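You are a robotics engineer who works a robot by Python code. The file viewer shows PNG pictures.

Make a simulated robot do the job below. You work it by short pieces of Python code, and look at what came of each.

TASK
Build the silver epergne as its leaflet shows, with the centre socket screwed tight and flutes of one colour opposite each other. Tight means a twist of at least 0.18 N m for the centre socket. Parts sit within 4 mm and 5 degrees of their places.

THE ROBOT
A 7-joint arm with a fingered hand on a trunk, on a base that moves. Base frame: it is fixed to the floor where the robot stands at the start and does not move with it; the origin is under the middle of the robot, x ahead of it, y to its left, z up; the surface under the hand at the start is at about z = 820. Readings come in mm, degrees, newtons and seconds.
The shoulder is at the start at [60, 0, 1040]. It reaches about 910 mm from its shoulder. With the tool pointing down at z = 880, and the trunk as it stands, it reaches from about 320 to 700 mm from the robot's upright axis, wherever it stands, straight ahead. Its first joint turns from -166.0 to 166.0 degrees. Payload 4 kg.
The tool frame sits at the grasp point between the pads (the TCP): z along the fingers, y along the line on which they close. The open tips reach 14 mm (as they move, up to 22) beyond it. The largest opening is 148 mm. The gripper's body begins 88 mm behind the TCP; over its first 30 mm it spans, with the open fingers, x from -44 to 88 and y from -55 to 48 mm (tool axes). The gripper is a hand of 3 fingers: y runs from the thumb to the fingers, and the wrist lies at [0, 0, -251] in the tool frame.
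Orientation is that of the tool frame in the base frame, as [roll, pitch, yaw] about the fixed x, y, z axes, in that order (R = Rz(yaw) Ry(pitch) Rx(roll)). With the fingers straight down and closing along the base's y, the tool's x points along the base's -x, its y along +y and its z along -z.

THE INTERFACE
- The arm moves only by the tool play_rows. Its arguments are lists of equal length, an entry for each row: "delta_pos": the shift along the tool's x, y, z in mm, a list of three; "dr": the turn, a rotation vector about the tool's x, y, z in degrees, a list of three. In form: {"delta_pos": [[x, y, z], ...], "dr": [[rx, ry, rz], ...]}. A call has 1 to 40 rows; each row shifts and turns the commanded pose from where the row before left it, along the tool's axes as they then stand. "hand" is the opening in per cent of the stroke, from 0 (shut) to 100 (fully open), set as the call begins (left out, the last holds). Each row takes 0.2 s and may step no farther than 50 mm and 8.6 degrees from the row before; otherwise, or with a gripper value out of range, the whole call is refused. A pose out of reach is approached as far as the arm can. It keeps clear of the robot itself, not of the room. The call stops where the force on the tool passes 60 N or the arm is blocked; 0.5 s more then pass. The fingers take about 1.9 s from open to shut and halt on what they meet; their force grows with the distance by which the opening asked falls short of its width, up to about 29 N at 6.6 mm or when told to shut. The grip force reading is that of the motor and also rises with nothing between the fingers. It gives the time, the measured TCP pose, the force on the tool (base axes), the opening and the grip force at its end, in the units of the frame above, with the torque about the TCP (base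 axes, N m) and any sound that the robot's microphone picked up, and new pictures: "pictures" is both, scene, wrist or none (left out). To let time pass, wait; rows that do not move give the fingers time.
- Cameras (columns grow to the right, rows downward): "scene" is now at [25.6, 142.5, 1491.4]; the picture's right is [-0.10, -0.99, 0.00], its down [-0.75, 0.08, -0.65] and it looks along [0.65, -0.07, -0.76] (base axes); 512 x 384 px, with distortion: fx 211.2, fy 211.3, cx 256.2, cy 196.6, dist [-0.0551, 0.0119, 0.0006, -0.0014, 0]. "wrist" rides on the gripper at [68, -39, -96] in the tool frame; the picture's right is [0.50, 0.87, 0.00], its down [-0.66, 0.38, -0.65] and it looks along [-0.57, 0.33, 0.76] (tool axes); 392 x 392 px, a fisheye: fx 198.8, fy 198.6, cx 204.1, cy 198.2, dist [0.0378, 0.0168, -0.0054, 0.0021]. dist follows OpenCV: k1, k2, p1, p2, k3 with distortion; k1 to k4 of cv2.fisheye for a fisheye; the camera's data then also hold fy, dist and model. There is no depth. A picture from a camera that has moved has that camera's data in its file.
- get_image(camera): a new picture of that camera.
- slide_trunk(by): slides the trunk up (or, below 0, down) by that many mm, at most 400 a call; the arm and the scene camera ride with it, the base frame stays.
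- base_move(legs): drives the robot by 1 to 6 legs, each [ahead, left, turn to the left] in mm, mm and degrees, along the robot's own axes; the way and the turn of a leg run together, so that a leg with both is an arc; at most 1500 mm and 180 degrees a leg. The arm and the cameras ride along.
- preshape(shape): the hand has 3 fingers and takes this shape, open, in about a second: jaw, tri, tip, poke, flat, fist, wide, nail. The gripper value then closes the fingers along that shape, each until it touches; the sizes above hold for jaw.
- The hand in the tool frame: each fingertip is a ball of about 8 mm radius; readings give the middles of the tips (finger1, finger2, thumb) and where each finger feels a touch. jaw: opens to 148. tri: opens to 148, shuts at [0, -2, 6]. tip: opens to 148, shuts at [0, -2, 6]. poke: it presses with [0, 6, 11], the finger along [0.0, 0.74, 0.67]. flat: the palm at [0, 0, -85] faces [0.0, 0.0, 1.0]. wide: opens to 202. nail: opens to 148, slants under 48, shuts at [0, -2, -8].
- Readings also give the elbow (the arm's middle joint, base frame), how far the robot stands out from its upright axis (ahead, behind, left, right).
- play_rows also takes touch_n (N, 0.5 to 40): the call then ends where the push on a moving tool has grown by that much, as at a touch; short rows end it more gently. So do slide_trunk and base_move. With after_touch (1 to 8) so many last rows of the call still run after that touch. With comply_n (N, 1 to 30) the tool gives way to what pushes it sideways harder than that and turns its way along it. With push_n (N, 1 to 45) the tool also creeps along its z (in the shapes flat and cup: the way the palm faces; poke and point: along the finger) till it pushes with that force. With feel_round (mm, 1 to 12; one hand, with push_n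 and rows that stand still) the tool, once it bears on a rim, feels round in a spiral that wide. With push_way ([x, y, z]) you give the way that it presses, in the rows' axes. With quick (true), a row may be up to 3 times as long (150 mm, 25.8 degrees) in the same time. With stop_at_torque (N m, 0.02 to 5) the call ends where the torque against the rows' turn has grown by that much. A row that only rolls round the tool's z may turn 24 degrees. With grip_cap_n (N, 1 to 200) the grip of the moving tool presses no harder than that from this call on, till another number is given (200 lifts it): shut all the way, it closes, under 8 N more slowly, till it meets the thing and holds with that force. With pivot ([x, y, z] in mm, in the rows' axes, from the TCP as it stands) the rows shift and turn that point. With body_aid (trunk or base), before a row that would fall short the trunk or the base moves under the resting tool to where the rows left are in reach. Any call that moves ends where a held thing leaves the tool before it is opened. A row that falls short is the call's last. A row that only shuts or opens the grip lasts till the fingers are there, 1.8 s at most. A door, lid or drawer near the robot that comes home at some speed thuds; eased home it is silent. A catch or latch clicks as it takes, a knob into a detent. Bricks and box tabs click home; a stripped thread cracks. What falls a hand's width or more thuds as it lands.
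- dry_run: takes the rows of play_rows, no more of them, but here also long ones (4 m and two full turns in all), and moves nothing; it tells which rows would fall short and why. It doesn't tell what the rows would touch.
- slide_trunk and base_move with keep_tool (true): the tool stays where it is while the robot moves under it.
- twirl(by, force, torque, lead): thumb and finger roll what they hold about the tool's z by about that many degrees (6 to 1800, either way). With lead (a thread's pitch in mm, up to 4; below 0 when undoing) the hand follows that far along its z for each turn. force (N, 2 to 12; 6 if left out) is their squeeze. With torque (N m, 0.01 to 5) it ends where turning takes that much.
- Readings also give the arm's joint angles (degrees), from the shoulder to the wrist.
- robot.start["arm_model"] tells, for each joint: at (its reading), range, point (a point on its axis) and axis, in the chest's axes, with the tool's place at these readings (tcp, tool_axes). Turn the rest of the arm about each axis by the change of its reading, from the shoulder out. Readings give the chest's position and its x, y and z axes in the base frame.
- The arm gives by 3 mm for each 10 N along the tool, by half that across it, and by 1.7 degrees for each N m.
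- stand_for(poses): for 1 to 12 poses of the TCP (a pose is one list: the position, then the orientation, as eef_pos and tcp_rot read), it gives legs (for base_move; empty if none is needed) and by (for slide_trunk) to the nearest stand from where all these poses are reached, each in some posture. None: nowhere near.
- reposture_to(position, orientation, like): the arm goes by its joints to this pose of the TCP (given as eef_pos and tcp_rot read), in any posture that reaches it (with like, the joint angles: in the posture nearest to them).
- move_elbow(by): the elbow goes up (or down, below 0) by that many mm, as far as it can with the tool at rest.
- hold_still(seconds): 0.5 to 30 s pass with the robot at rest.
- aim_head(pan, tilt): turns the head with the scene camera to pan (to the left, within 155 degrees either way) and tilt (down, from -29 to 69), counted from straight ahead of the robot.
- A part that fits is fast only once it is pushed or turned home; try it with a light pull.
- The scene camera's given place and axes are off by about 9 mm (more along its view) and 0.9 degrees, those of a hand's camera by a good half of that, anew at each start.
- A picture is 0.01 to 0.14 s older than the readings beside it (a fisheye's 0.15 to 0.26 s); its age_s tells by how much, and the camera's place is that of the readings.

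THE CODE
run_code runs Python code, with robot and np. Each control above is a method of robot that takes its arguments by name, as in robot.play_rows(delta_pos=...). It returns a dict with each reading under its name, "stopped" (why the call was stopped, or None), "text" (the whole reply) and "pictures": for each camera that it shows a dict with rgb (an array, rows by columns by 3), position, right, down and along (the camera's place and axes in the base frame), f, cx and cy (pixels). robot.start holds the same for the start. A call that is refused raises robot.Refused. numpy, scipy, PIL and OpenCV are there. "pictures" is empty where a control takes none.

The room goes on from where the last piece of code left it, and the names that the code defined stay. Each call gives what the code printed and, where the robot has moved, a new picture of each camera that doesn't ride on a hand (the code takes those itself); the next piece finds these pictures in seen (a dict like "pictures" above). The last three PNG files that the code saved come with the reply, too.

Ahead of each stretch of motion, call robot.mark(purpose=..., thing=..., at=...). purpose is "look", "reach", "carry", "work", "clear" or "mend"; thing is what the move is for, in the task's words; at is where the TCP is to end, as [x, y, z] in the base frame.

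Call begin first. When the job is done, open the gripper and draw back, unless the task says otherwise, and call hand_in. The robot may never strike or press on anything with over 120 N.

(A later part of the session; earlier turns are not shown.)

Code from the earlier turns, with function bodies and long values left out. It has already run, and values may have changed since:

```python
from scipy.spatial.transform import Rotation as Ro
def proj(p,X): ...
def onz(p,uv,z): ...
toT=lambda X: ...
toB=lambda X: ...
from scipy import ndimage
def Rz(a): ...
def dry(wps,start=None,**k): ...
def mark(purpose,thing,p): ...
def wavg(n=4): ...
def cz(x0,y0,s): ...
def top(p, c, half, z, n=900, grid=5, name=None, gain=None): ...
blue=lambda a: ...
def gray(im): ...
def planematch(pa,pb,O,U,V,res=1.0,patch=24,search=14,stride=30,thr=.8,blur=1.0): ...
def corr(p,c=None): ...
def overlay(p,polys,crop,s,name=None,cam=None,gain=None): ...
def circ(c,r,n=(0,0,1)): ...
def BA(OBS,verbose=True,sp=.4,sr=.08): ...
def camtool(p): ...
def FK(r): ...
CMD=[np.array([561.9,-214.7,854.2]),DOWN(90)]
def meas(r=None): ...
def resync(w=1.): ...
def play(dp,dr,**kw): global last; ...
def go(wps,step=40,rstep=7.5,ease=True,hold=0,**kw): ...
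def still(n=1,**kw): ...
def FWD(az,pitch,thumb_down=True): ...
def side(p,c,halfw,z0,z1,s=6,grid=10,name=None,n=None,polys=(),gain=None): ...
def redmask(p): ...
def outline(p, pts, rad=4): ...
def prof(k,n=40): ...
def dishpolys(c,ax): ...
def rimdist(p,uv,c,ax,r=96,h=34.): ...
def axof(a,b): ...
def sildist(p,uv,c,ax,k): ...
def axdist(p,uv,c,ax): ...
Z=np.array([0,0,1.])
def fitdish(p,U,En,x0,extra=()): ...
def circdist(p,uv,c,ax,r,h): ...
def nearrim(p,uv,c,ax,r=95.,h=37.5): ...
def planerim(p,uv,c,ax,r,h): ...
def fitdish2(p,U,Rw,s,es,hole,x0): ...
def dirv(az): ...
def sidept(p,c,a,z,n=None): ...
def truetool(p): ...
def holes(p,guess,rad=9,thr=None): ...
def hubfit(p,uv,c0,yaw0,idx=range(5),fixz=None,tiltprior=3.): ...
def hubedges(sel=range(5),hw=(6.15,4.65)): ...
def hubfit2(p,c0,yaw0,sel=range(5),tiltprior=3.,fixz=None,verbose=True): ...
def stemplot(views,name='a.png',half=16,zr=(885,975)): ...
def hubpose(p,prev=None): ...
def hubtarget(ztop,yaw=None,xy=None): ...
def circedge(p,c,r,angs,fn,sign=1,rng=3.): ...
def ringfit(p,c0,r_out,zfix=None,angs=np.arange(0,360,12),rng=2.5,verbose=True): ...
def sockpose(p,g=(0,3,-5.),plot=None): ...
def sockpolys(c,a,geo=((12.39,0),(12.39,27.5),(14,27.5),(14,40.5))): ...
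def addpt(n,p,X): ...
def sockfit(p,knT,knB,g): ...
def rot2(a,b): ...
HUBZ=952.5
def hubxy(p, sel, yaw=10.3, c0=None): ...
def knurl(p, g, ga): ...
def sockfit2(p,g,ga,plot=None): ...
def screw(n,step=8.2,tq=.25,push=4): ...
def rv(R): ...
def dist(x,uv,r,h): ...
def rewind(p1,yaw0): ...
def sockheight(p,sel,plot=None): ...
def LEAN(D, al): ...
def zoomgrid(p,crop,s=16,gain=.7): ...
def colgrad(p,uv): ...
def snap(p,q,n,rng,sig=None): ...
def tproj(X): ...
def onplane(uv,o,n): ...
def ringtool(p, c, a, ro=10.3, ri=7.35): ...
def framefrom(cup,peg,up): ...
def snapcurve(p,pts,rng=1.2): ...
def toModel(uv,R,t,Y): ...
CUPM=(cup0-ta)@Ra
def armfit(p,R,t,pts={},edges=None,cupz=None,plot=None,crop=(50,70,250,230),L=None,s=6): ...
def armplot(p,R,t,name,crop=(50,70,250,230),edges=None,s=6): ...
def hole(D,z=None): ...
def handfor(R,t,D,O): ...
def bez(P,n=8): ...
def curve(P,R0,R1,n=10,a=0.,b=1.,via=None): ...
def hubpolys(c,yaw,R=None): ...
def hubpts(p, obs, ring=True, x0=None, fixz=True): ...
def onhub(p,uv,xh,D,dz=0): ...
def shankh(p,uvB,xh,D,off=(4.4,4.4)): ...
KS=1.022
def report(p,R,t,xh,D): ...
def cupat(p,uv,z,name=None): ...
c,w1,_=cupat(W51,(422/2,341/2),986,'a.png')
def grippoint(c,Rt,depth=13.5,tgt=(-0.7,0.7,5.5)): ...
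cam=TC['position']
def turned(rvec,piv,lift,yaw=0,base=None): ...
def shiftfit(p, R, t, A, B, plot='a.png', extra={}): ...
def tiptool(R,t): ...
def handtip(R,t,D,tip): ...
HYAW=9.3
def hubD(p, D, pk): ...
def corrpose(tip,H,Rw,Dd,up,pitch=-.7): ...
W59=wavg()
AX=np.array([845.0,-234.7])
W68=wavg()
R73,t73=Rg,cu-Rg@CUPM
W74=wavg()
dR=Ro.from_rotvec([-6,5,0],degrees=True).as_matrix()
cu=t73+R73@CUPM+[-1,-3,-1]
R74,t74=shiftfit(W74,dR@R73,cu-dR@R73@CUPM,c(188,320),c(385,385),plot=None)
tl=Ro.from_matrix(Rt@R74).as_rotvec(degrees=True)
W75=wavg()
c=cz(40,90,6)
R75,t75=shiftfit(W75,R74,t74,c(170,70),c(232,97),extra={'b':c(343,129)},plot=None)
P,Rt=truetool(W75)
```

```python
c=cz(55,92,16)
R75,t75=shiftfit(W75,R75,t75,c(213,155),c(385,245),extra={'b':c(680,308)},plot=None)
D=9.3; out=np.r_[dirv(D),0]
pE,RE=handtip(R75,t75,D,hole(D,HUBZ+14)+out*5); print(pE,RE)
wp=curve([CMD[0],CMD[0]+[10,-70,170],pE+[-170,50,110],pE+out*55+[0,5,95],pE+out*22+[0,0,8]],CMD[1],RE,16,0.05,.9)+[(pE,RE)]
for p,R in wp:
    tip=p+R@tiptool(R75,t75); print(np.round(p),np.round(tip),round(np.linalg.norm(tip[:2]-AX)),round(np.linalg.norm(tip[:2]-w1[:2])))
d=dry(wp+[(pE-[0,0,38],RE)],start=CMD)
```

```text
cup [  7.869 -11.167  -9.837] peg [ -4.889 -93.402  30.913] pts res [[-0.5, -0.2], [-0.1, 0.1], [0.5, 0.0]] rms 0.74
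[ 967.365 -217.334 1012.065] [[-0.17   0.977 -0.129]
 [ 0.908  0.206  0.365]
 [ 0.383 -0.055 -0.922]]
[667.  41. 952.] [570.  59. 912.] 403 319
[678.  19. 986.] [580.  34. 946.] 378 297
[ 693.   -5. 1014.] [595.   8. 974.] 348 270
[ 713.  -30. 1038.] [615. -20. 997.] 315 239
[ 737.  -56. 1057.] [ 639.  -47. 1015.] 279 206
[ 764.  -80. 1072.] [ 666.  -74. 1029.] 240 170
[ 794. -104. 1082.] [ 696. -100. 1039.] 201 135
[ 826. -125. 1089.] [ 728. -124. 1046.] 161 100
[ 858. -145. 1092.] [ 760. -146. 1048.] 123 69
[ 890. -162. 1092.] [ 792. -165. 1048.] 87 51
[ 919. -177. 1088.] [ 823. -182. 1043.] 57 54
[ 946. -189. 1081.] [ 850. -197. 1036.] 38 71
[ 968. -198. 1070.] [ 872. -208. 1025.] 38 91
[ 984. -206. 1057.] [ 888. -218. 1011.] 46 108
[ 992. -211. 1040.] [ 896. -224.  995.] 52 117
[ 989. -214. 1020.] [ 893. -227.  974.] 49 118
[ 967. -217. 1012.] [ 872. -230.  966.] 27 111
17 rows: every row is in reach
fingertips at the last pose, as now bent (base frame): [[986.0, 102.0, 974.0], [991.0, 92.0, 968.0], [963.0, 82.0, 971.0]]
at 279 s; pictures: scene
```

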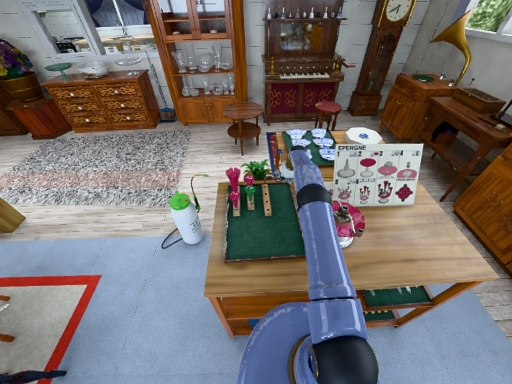

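```python
wp=curve([CMD[0],CMD[0]+[10,-70,160],pE+[-170,50,95],pE+out*36+[0,5,85],pE+out*12+[0,0,10]],CMD[1],RE,16,0.05,.9)+[(pE,RE)]
print([ (round(np.linalg.norm((p+R@tiptool(R75,t75))[:2]-AX)),round((p+R@tiptool(R75,t75))[2])) for p,R in wp[8:]])
go(wp,step=24,rstep=6,hold=2,pictures='none')
W76=wavg(); armplot(W76,R75,t75,'a.png',crop=(20,60,240,230)); overlay(W76,hubpolys(AX,HYAW),(20,50,130,160),10,'c.png',gain=.7); overlay(W76,[],(55,90,115,140),16,'b.png',gain=.6)
```

```text
[(127, 1038), (91, 1038), (60, 1035), (37, 1029), (29, 1020), (35, 1008), (40, 994), (39, 976), (27, 966)]
t 284.0 stopped: None | pT [ 966.357 -216.623 1013.2  ] z [-0.131, 0.364, -0.922] yaw 11.9 | F_T [ 0.059  0.506 -0.6  ] M [0.0, -0.03, -0.01] gap 18.8 grip 11.9
    {'mean force': [0.07, -0.1, -0.9], 'shape': 'jaw', 'fingertips': [[8.0, 3.9, 4.1], [-3.4, 2.6, 4.9], [-0.1, -26.1, 5.3]], 'touch': [[6.2, -1.6, 3.4], [-3.5, -1.7, 8.9], [2.8, -20.9, 6.8]], 'joint angles': [45.1, 41.8, 3.3, 76.1, 22.4, 53.5, 23.9], "joints allow a turn about the tool's z of": [160.0, -240.0]}
    cmd [ 967.365 -217.334 1012.065] meas-cmd [-1.031  0.546  1.603] [-0.09, 0.15, -0.0]
at 284 s; pictures: scene, a.png, c.png, b.png
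```

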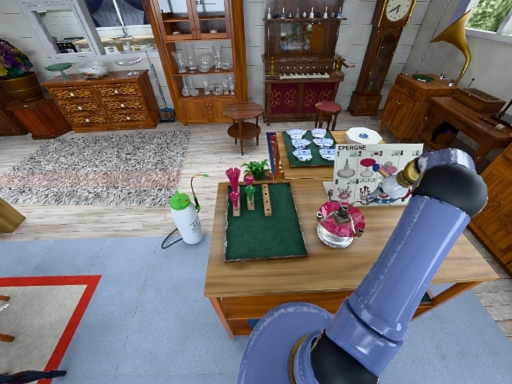

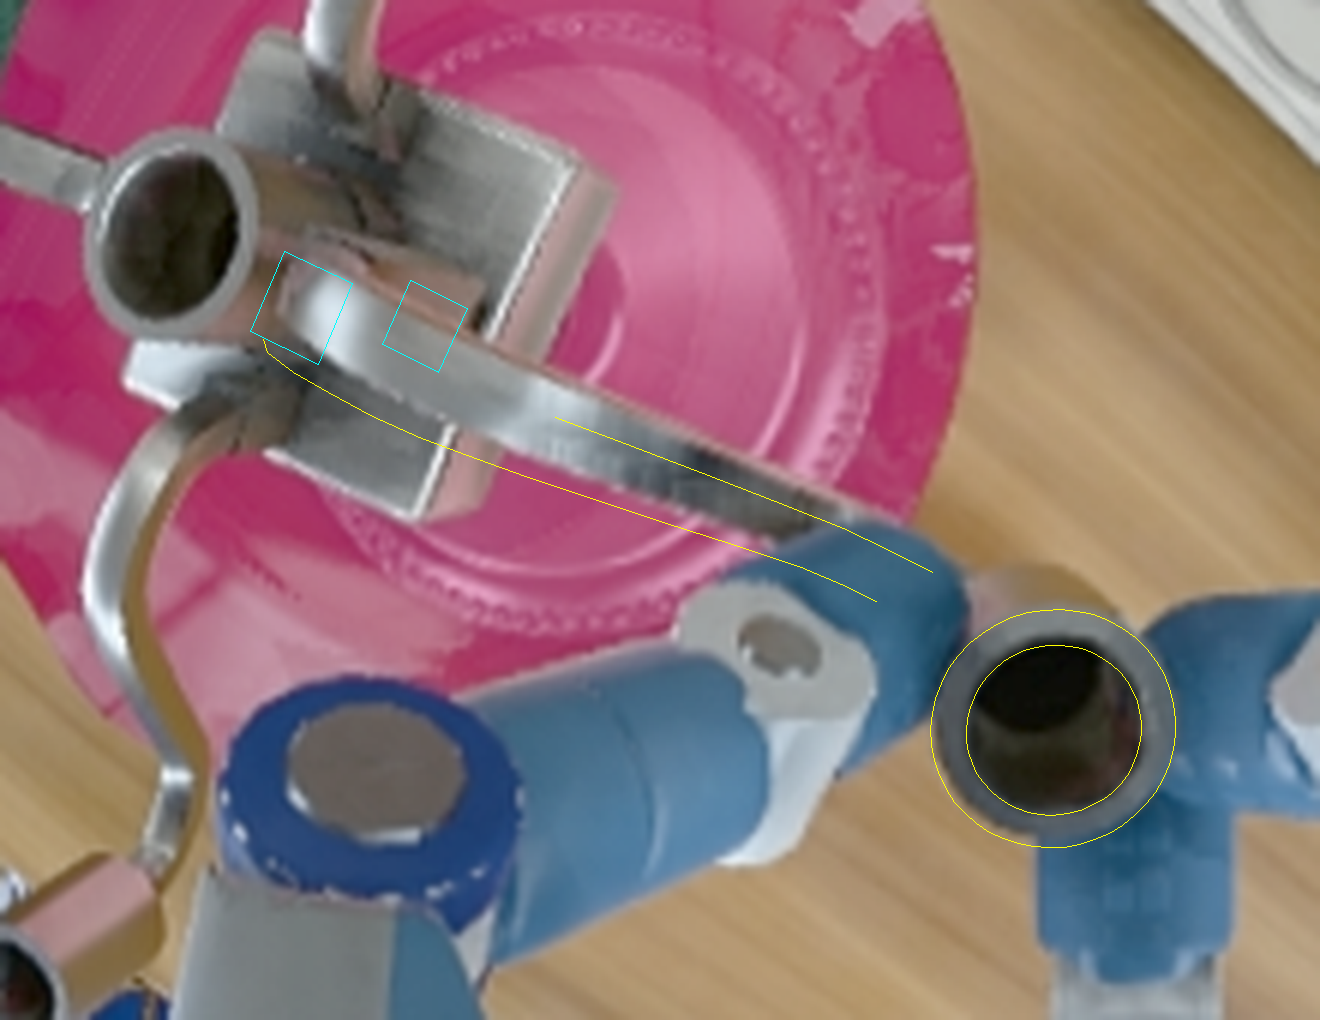

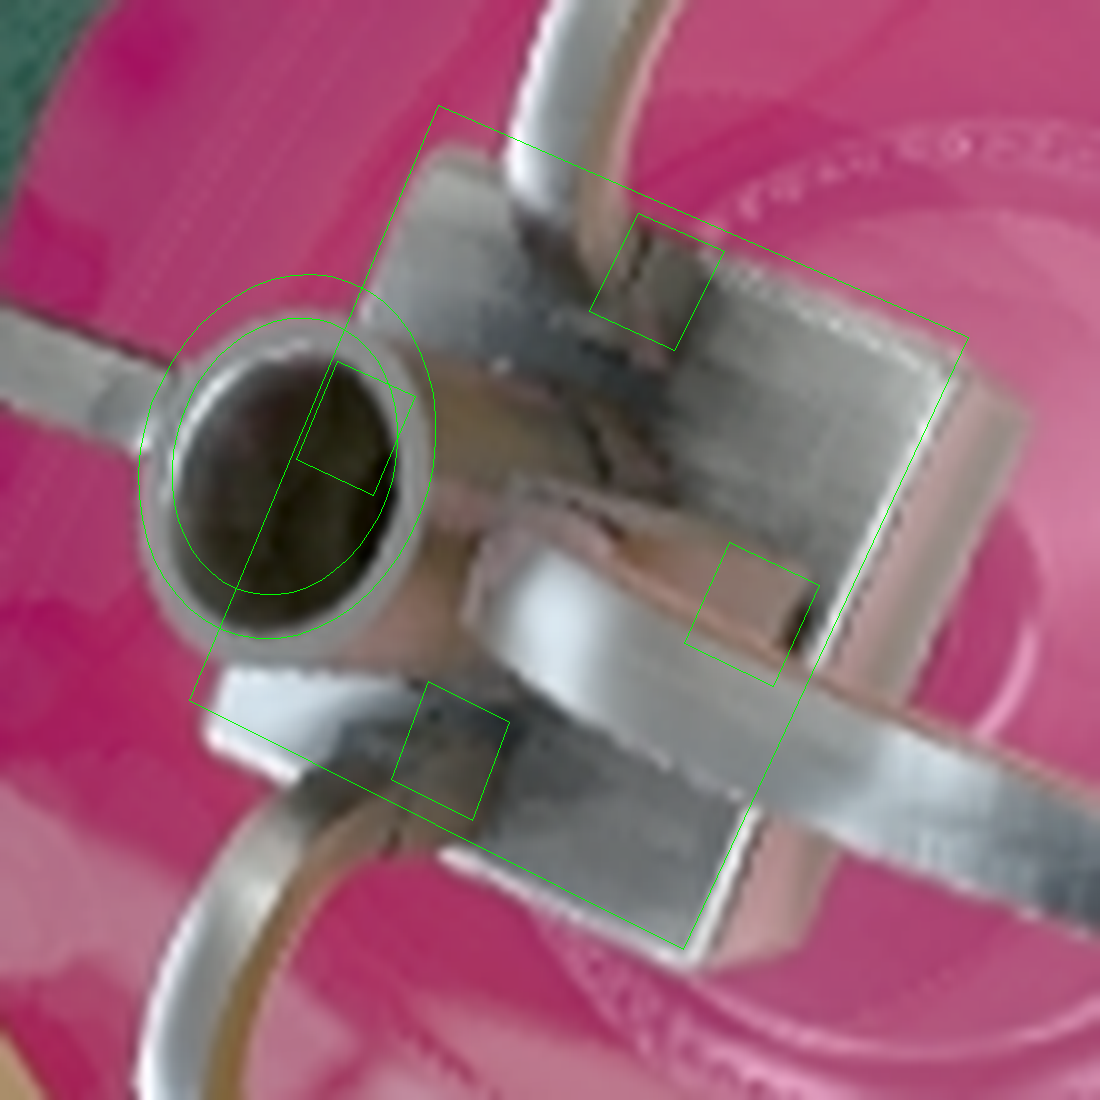

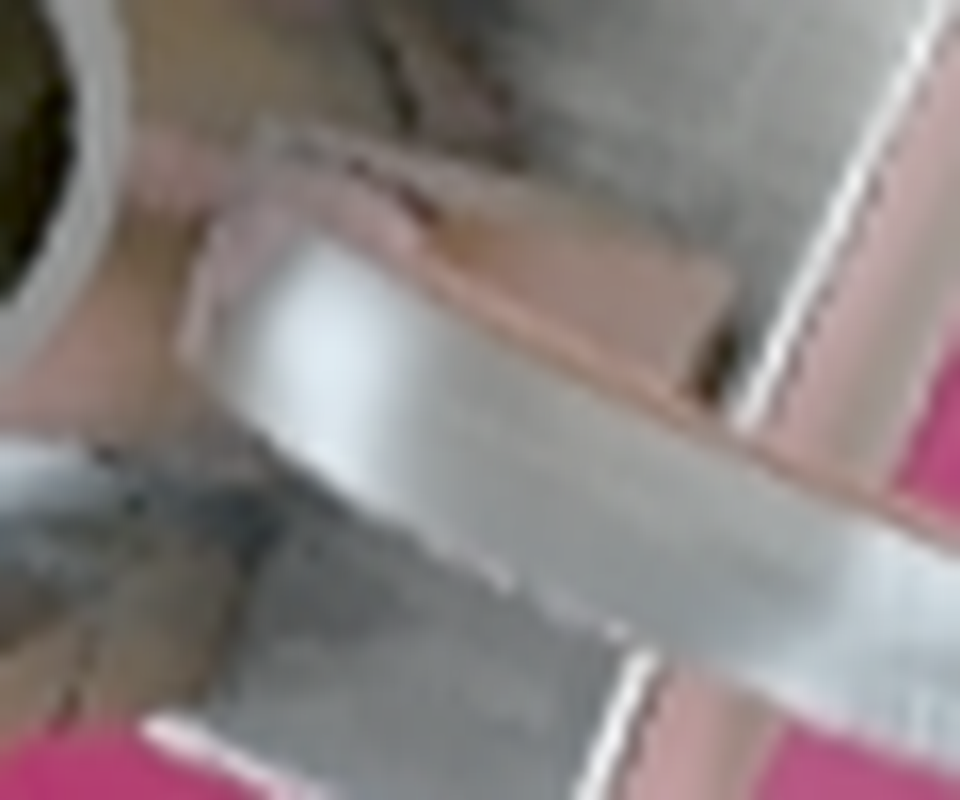

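```python
c=cz(55,90,16)
R76,t76=shiftfit(W76,R75,t75,c(262,122),c(440,212),extra={'b':c(738,268)},plot=None); armplot(W76,R76,t76,'a.png',crop=(20,60,240,230))
print(Ro.from_matrix(R76@R75.T).as_rotvec(degrees=True))
def socket(p,c0,ro=12.5,ri=9.5):
    P,Rt=truetool(p); return P+Rt@ringtool(p,Rt.T@(np.array(c0)-P),Rt.T@Z,ro,ri)
def brightline(p,xh,side_,ss=np.arange(-24,25,4.),rng=3.5):
    # offset of the bright bevel line from the hub's centre, on one side
    n=Rz(xh[3]+90*side_)@[1,0,0]; t=np.cross(Z,n); g=gray(p['rgb']); ts=np.arange(28-rng,28+rng,.05)
    X=np.array(xh[:3])+ss[:,None,None]*t+ts[None,:,None]*n; uv=proj(corr(p),toB(X.reshape(-1,3)))
    v=ndimage.map_coordinates(g,[uv[:,1],uv[:,0]],order=3).reshape(len(ss),-1); return np.round(ts[v.argmax(1)],1)
for p_,D_,x_ in ((W68,279.3,np.array([844.77,-235.75,950.85,9.78])),(W59,189.3,np.array([844.45,-234.98,952.37,9.49]))):
    k=int(round((D_-9.3)/90)); print('socket',socket(p_,x_[:3]+[0,0,40])-x_[:3]); 
    for s in (0,1,3): print(s,brightline(p_,x_,k+s))
s76=socket(W76,[846,-237.5,992.5]); print(s76); xh=np.r_[s76-[0,0,40],9.5]
for s in (0,1,3): print(s,brightline(W76,xh,s))
overlay(W76,hubpolys(xh[:3],xh[3]),(20,50,130,160),10,'c.png',gain=.7)
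tip,H,Rw,Dd=report(W76,R76,t76,xh,D)
```

```text
cup [  8.228 -11.175  -9.356] peg [ -2.088 -92.644  33.566] pts res [[0.0, -0.4], [-0.1, -0.0], [0.7, 0.1]] rms 0.72
[-1.224  2.097  0.637]
socket [ 0.338 -0.673 41.038]
0 [31.5 26.7 26.3 29.5 29.6 29.3 29.4 29.4 29.5 29.4 29.4 29.1 29.2]
1 [28.1 28.1 28.1 28.  25.2 27.5 27.4 27.5 25.6 24.5 24.5 24.5 24.7]
3 [27.9 24.5 28.  25.9 25.3 24.5 24.5 24.5 24.5 26.3 27.1 27.2 27.4]
socket [-0.42  -0.523 41.188]
0 [30.3 31.5 25.7 25.4 27.2 30.4 31.  28.3 30.9 28.3 28.7 28.6 28.6]
1 [28.4 28.2 28.5 28.2 28.5 28.4 28.2 28.1 28.  28.  27.9 27.7 27.7]
3 [31.5 31.5 24.5 29.  24.9 31.5 28.6 27.9 29.5 30.8 31.4 31.5 24.5]
[ 846.038 -236.932  992.094]
0 [28.7 28.8 28.5 26.6 31.5 31.5 28.5 28.6 28.3 28.5 28.2 28.3 28.1]
1 [27.1 27.2 27.3 27.5 28.3 27.8 30.  30.1 29.5 30.4 27.5 30.8 25.1]
3 [27.9 27.8 27.9 31.5 29.9 31.5 29.8 28.1 27.8 28.  27.8 27.6 27.4]
tip - hole (out, side, up) [ 4.286  4.569 14.692]  turn (roll,pitch,yaw) [ 1.818 -0.564 -1.491]
at 284 s; pictures: a.png, c.png
```

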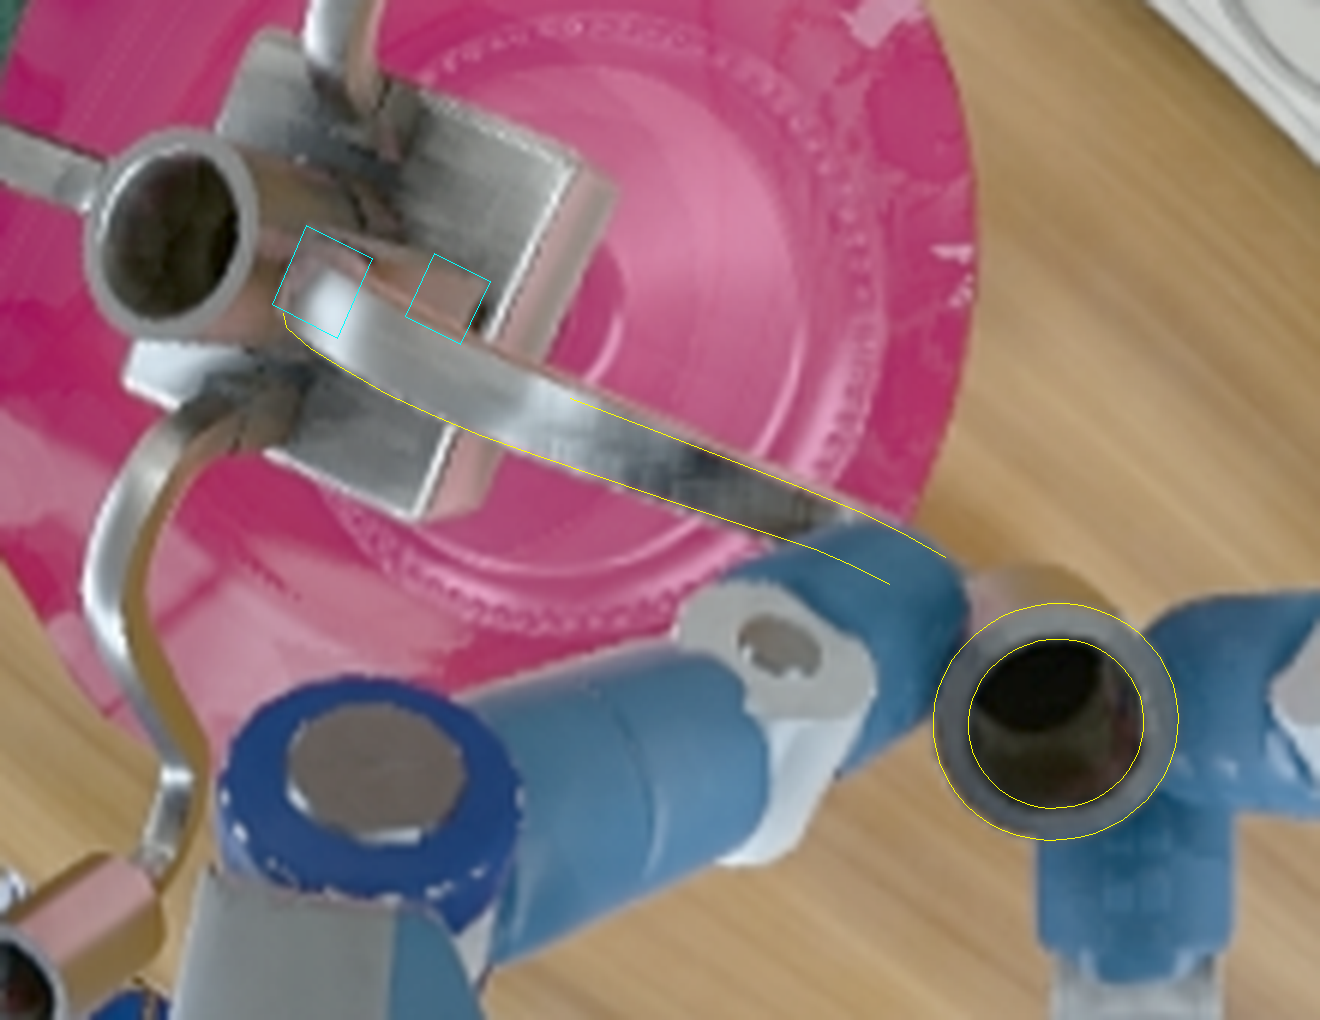

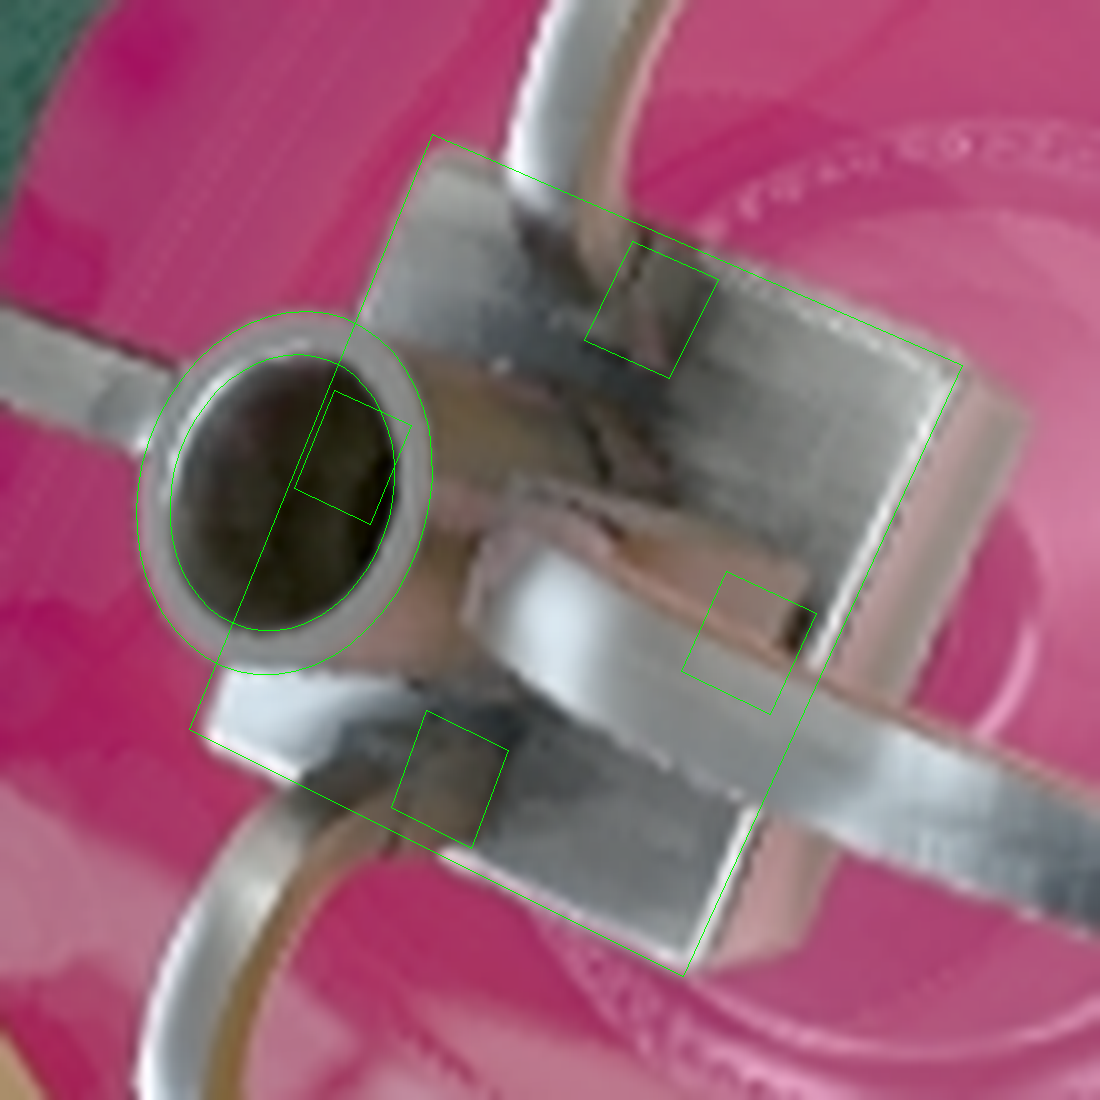

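```python
p1,R1=corrpose(tip,H,Rw,Dd,2.); print(p1-CMD[0])
go([(p1+[0,0,4],R1),(p1,R1)],step=4,rstep=1.8,hold=1,pictures='none')
W77=wavg(); armplot(W77,R76,t76,'a.png',crop=(20,60,240,230)); overlay(W77,[],(55,90,115,140),16,'b.png',gain=.6)
s77=socket(W77,s76); print(s77); xh=np.r_[s77-[0,0,40],9.5]
for s in (0,1,3): print(s,brightline(W77,xh,s))
overlay(W77,hubpolys(xh[:3],xh[3]),(15,50,125,160),10,'c.png',gain=.7);
```

```text
[ -4.147  -1.327 -12.357]
t 285.3 stopped: None | pT [ 964.343 -217.966 1002.8  ] z [-0.133, 0.336, -0.933] yaw 13.4 | F_T [-0.029 -0.411 -0.3  ] M [-0.01, -0.06, 0.0] gap 18.8 grip 11.6
    {'shape': 'jaw', 'fingertips': [[8.0, 3.9, 4.1], [-3.4, 2.6, 4.9], [-0.1, -26.1, 5.3]], 'touch': [[5.4, -2.4, 4.4], [-2.6, -1.7, 9.1], [2.0, -21.7, 6.5]], 'joint angles': [44.3, 42.7, 2.9, 76.2, 21.2, 53.3, 23.5], "joints allow a turn about the tool's z of": [160.0, -240.0]}
    cmd [ 963.218 -218.66   999.708] meas-cmd [0.744 0.228 2.834] [0.2, 0.06, 0.02]
[ 846.088 -237.482  991.37 ]
0 [28.8 28.7 28.6 31.5 31.1 31.5 28.5 28.4 28.3 28.2 28.3 28.1 28.2]
1 [27.  27.3 27.4 27.  28.4 28.2 29.6 29.6 29.7 26.6 27.1 28.6 25.2]
3 [27.8 27.8 27.9 24.6 29.7 31.5 30.1 27.8 27.8 27.7 27.6 27.6 27.3]
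at 285 s; pictures: scene, a.png, b.png, c.png
```

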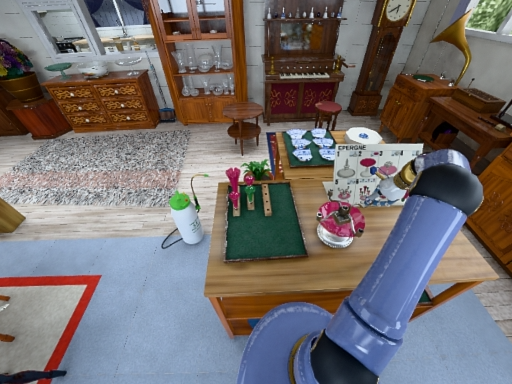

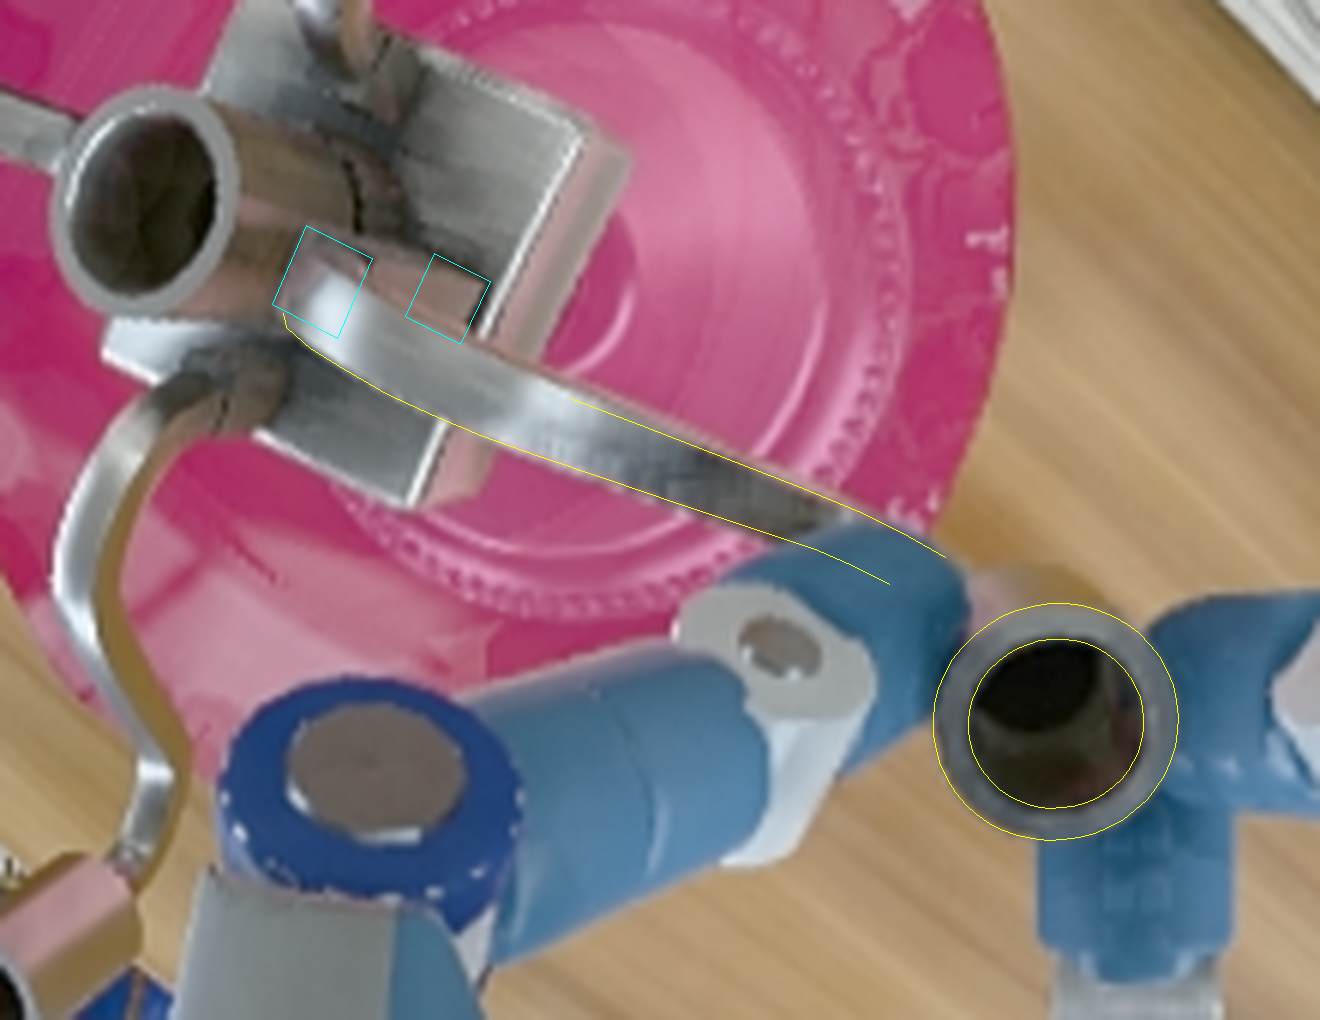

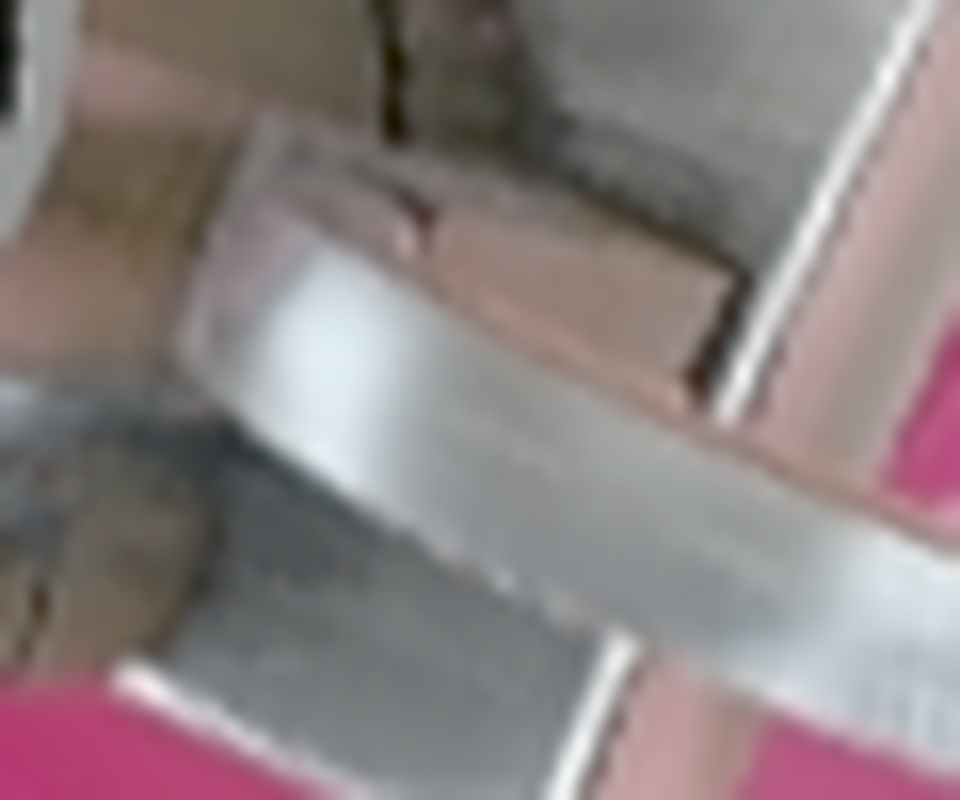

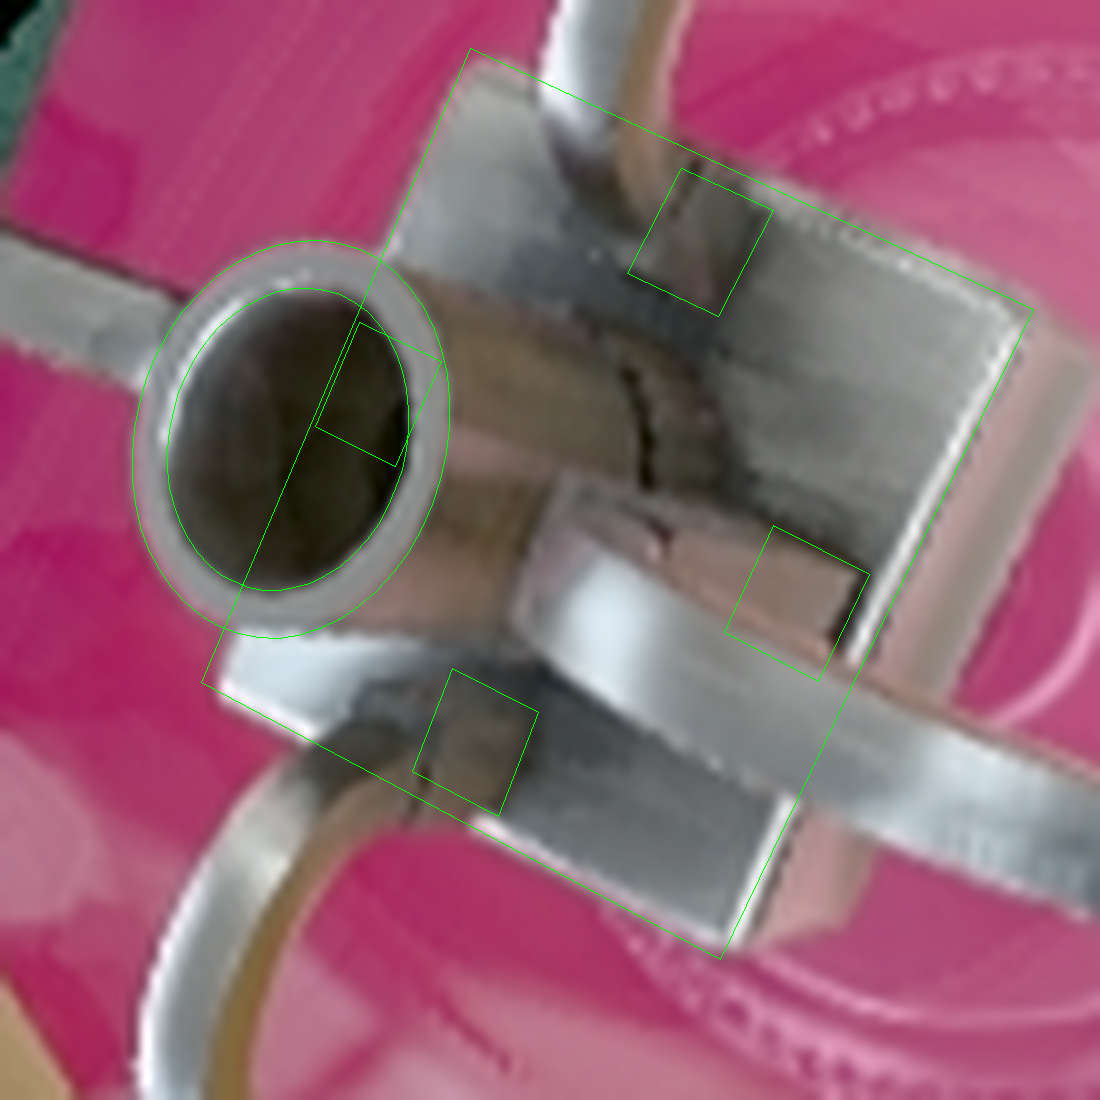

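```python
c=cz(55,90,16)
R77,t77=shiftfit(W77,R76,t76,c(262,117),c(438,210),extra={'b':c(728,272)},plot=None)
tip,H,Rw,Dd=report(W77,R77,t77,xh,D)
hgt=(tip-H)[2]; print(onhub(W77,c(728,272),xh,D,dz=hgt),onhub(W77,c(750,275),xh,D))
```

```text
cup [  8.426 -11.111  -9.523] peg [ -2.082 -92.598  33.318] pts res [[-0.0, -0.1], [-0.0, 0.1], [1.2, 0.0]] rms 0.83
tip - hole (out, side, up) [1.096 0.53  3.144]  turn (roll,pitch,yaw) [ 0.027 -0.971 -0.005]
[4.541 4.731 3.144] [4.455 4.782 0.   ]
at 285 s; pictures: none, as the robot has not moved
```

```python
e=Rz(Dd)@np.array([-.4,-.2,0]); p0=CMD[0].copy()
dp=[list(CMD[1].T@(e+[0,0,-1]))]+[list(CMD[1].T@[0,0,-z]) for z in [1,1,1,1.5,2,2.5,2.5,2.5,2.5,2.5,2,1.5,1.5,1.2,1]]; dr=[[0,0,0]]*len(dp)
play(dp,dr,touch_n=2.5,pictures='none'); print(CMD[0]-p0)
W78=wavg(); armplot(W78,R77,t77,'a.png',crop=(10,60,240,230)); overlay(W78,[],(50,85,110,135),16,'b.png',gain=.6)
```

```text
t 288.6 stopped: stopped in row 14: the force on the tool changed by as much as was asked; the commanded pose now lies on the row's line, as far along as the tool got | pT [ 962.862 -218.642  980.6  ] z [-0.131, 0.338, -0.932] yaw 13.2 | F_T [-0.319  0.314  0.7  ] M [-0.02, 0.02, -0.01] gap 19.0 grip 12.0
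    {'shape': 'jaw', 'fingertips': [[7.3, 3.8, 5.3], [-3.4, 2.6, 4.9], [0.0, -25.0, 6.4]], 'touch': [[6.2, -1.3, 3.7], [-3.4, -2.6, 7.0], [2.3, -19.8, 5.9]], 'joint angles': [44.4, 44.4, 3.2, 77.2, 21.7, 50.8, 22.4], "joints allow a turn about the tool's z of": [170.0, -240.0], 'stopped in row 14': "the force on the tool changed by as much as was asked; the commanded pose now lies on the row's line, as far along as the tool got"}
    cmd [ 962.856 -218.924  972.508] meas-cmd [-0.133  0.546  8.173] [0.26, 0.06, -0.07]
    resynced
[ -0.495   0.282 -19.027]
at 289 s; pictures: scene, a.png, b.png
```

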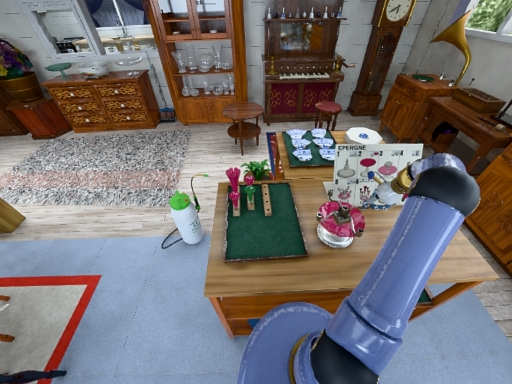

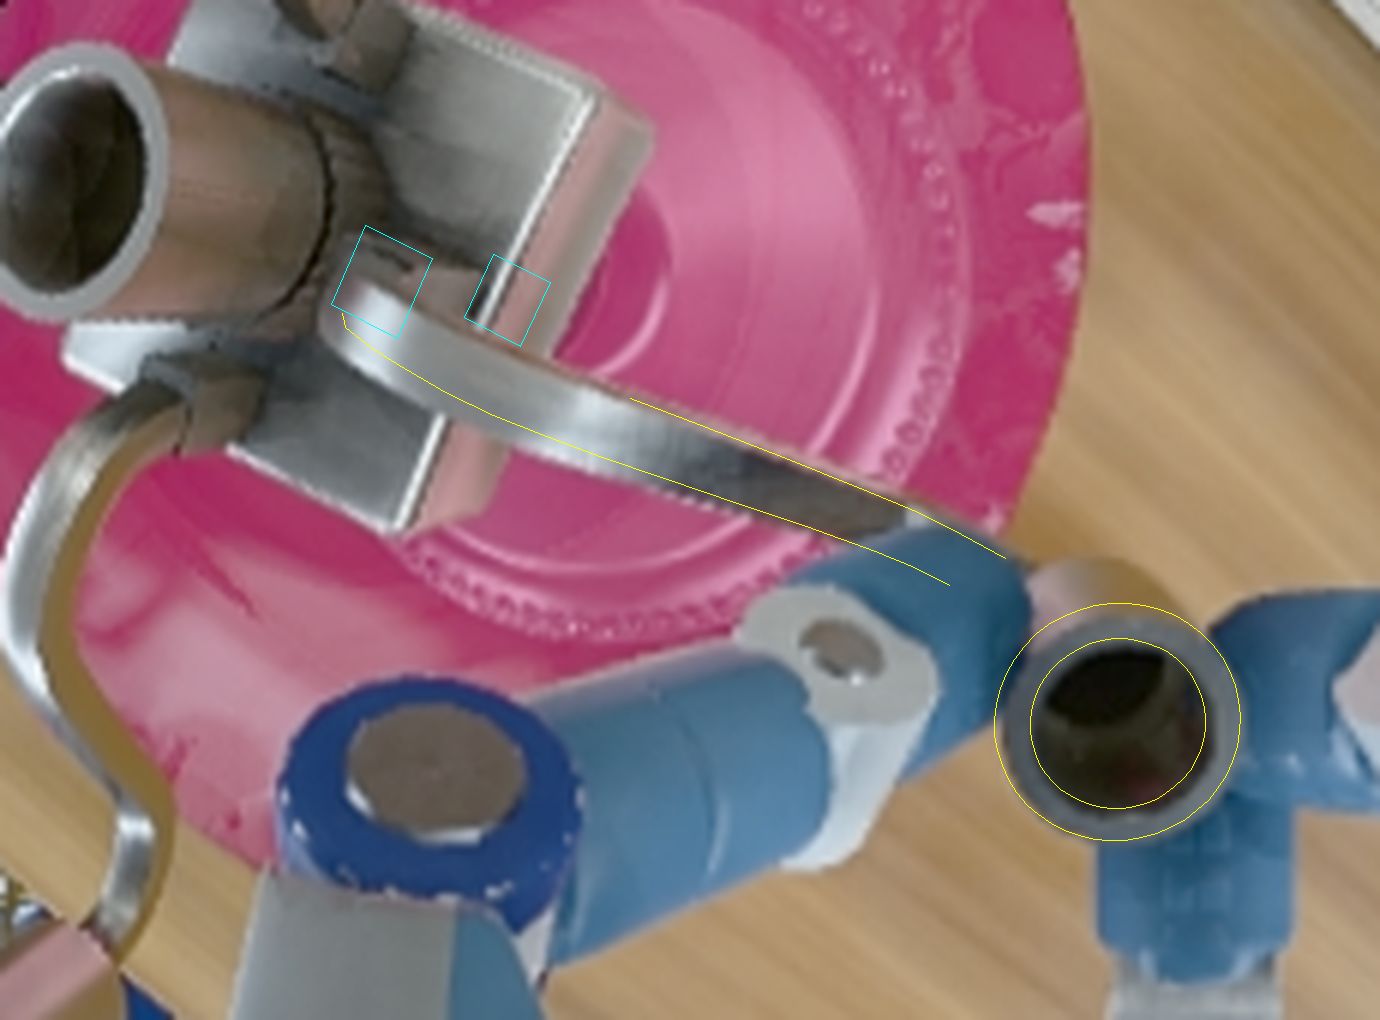

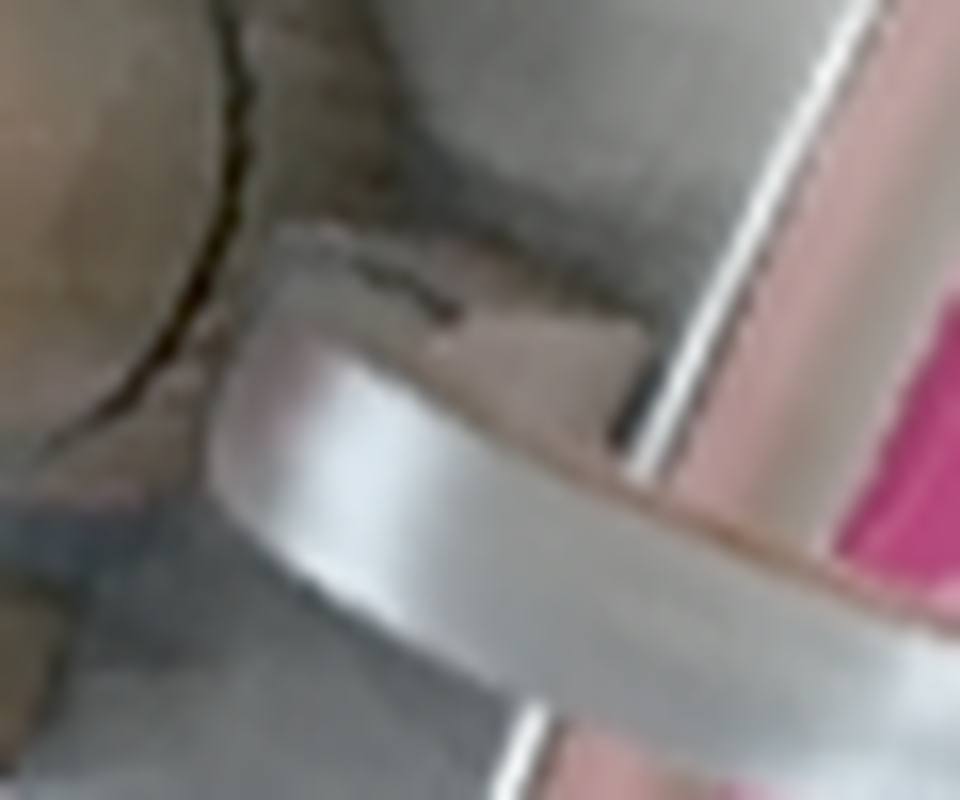

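```python
c=cz(50,85,16)
s78=socket(W78,s77); xh=np.r_[s78-[0,0,40],9.5]; print(s78,onhub(W78,c(657,325),xh,D))
print(shankh(W78,c(462,318),xh,D))
R78,t78=shiftfit(W78,R77,t77,c(278,226),c(462,318),plot=None); tip,H,Rw,Dd=report(W78,R78,t78,xh,D)
armplot(W78,R78,t78,'a.png',crop=(10,60,240,230))
```

```text
[ 847.851 -236.845  993.036] [4.418 4.865 0.   ]
(np.float64(17.6), np.float64(0.64))
cup [  8.524 -10.419 -10.243] peg [ -1.792 -93.253  29.982] pts res [[0.0, -0.2], [0.1, -0.0]] rms 0.59
tip - hole (out, side, up) [ -0.472   0.28  -15.735]  turn (roll,pitch,yaw) [1.94  0.861 1.402]
at 289 s; pictures: a.png
```

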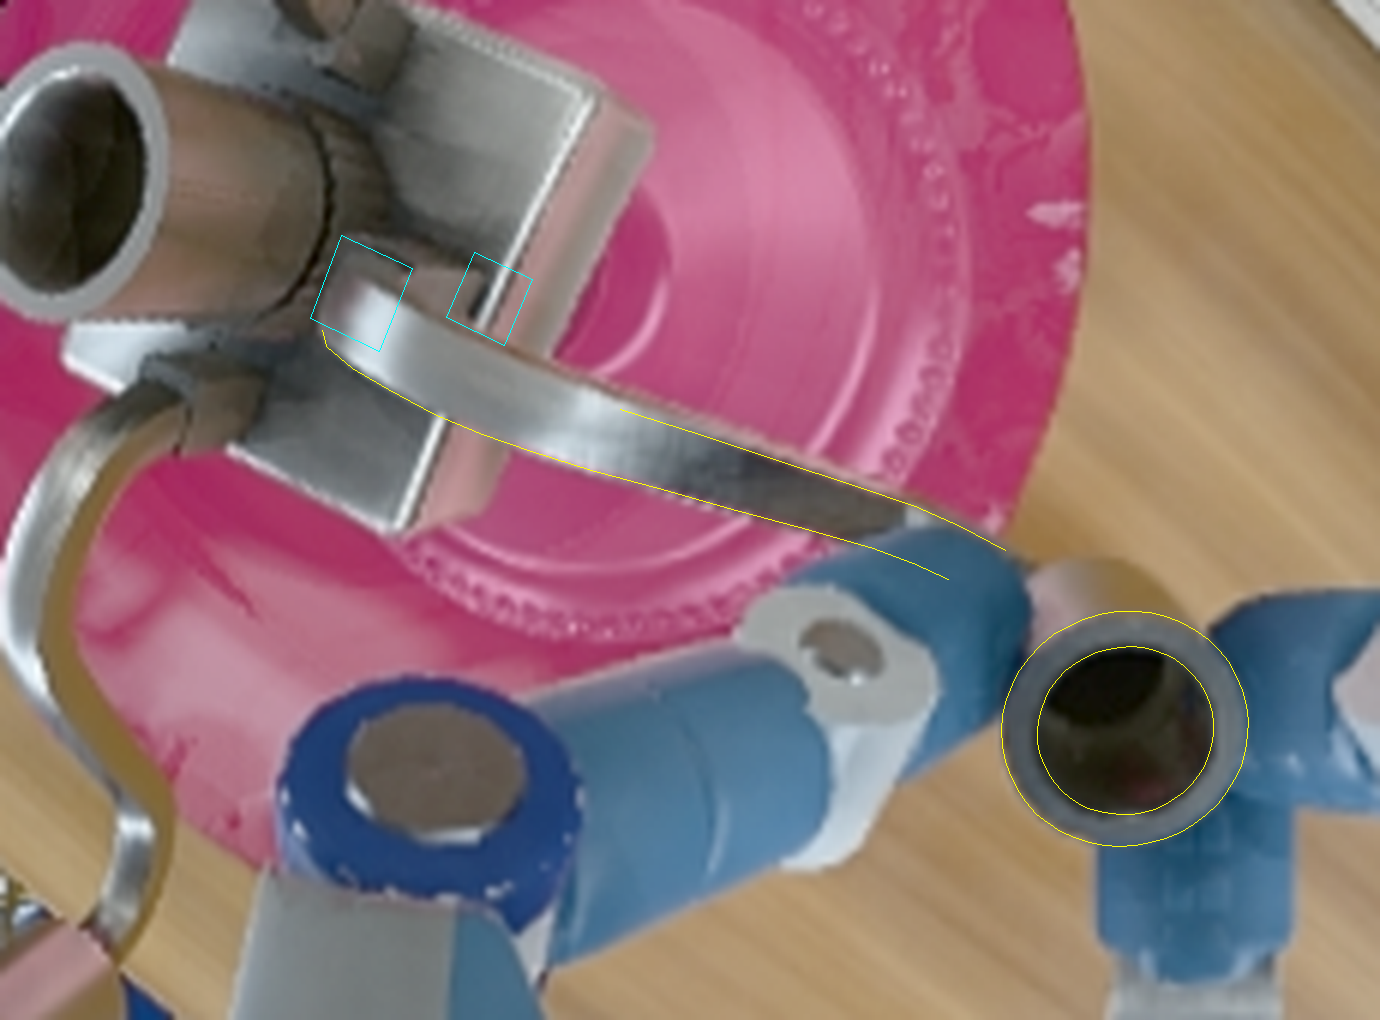

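```python
mark('work','press branch 4 home in the hub',CMD[0]+[0,0,-4])
P,Rt=truetool(W78); piv=CMD[0]+(H+[0,0,-8]-P)
rvv=Rz(Dd)@np.array([-2.6,-2.4,-.8])
wp=[turned(rvv*.6,piv,-1.2),turned(rvv,piv,-3.3),turned(rvv,piv,-9)]
for p_,R_ in wp: print(p_-CMD[0])
go(wp,step=1.3,rstep=.9,ease=False,touch_n=2.5,pictures='none')
W79=wavg(); armplot(W79,R78,t78,'a.png',crop=(10,60,240,230)); overlay(W79,[],(50,85,110,135),16,'b.png',gain=.6)
```

```text
[-0.981  0.052  1.278]
[-1.675  0.122  0.813]
[-1.675  0.122 -4.887]
t 291.1 stopped: stopped in row 9: the force on the tool changed by as much as was asked; the commanded pose now lies on the row's line, as far along as the tool got | pT [ 961.633 -219.189  976.6  ] z [-0.081, 0.3, -0.95] yaw 12.5 | F_T [0.63  0.321 0.7  ] M [-0.0, 0.05, -0.02] gap 19.4 grip 12.0
    {'shape': 'jaw', 'fingertips': [[7.3, 3.8, 5.3], [-3.4, 2.6, 4.9], [0.0, -25.0, 6.4]], 'touch': [[5.7, -0.8, 3.3], [-2.2, -2.0, 6.3], [2.4, -20.0, 6.0]], 'joint angles': [41.2, 43.8, 0.8, 78.1, 19.1, 49.3, 25.7], "joints allow a turn about the tool's z of": [170.0, -240.0], 'stopped in row 9': "the force on the tool changed by as much as was asked; the commanded pose now lies on the row's line, as far along as the tool got"}
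    cmd [ 961.048 -218.256  975.794] meas-cmd [ 0.154 -0.538  1.039] [-0.16, -0.01, 0.13]
    resynced
at 291 s; pictures: scene, a.png, b.png
```

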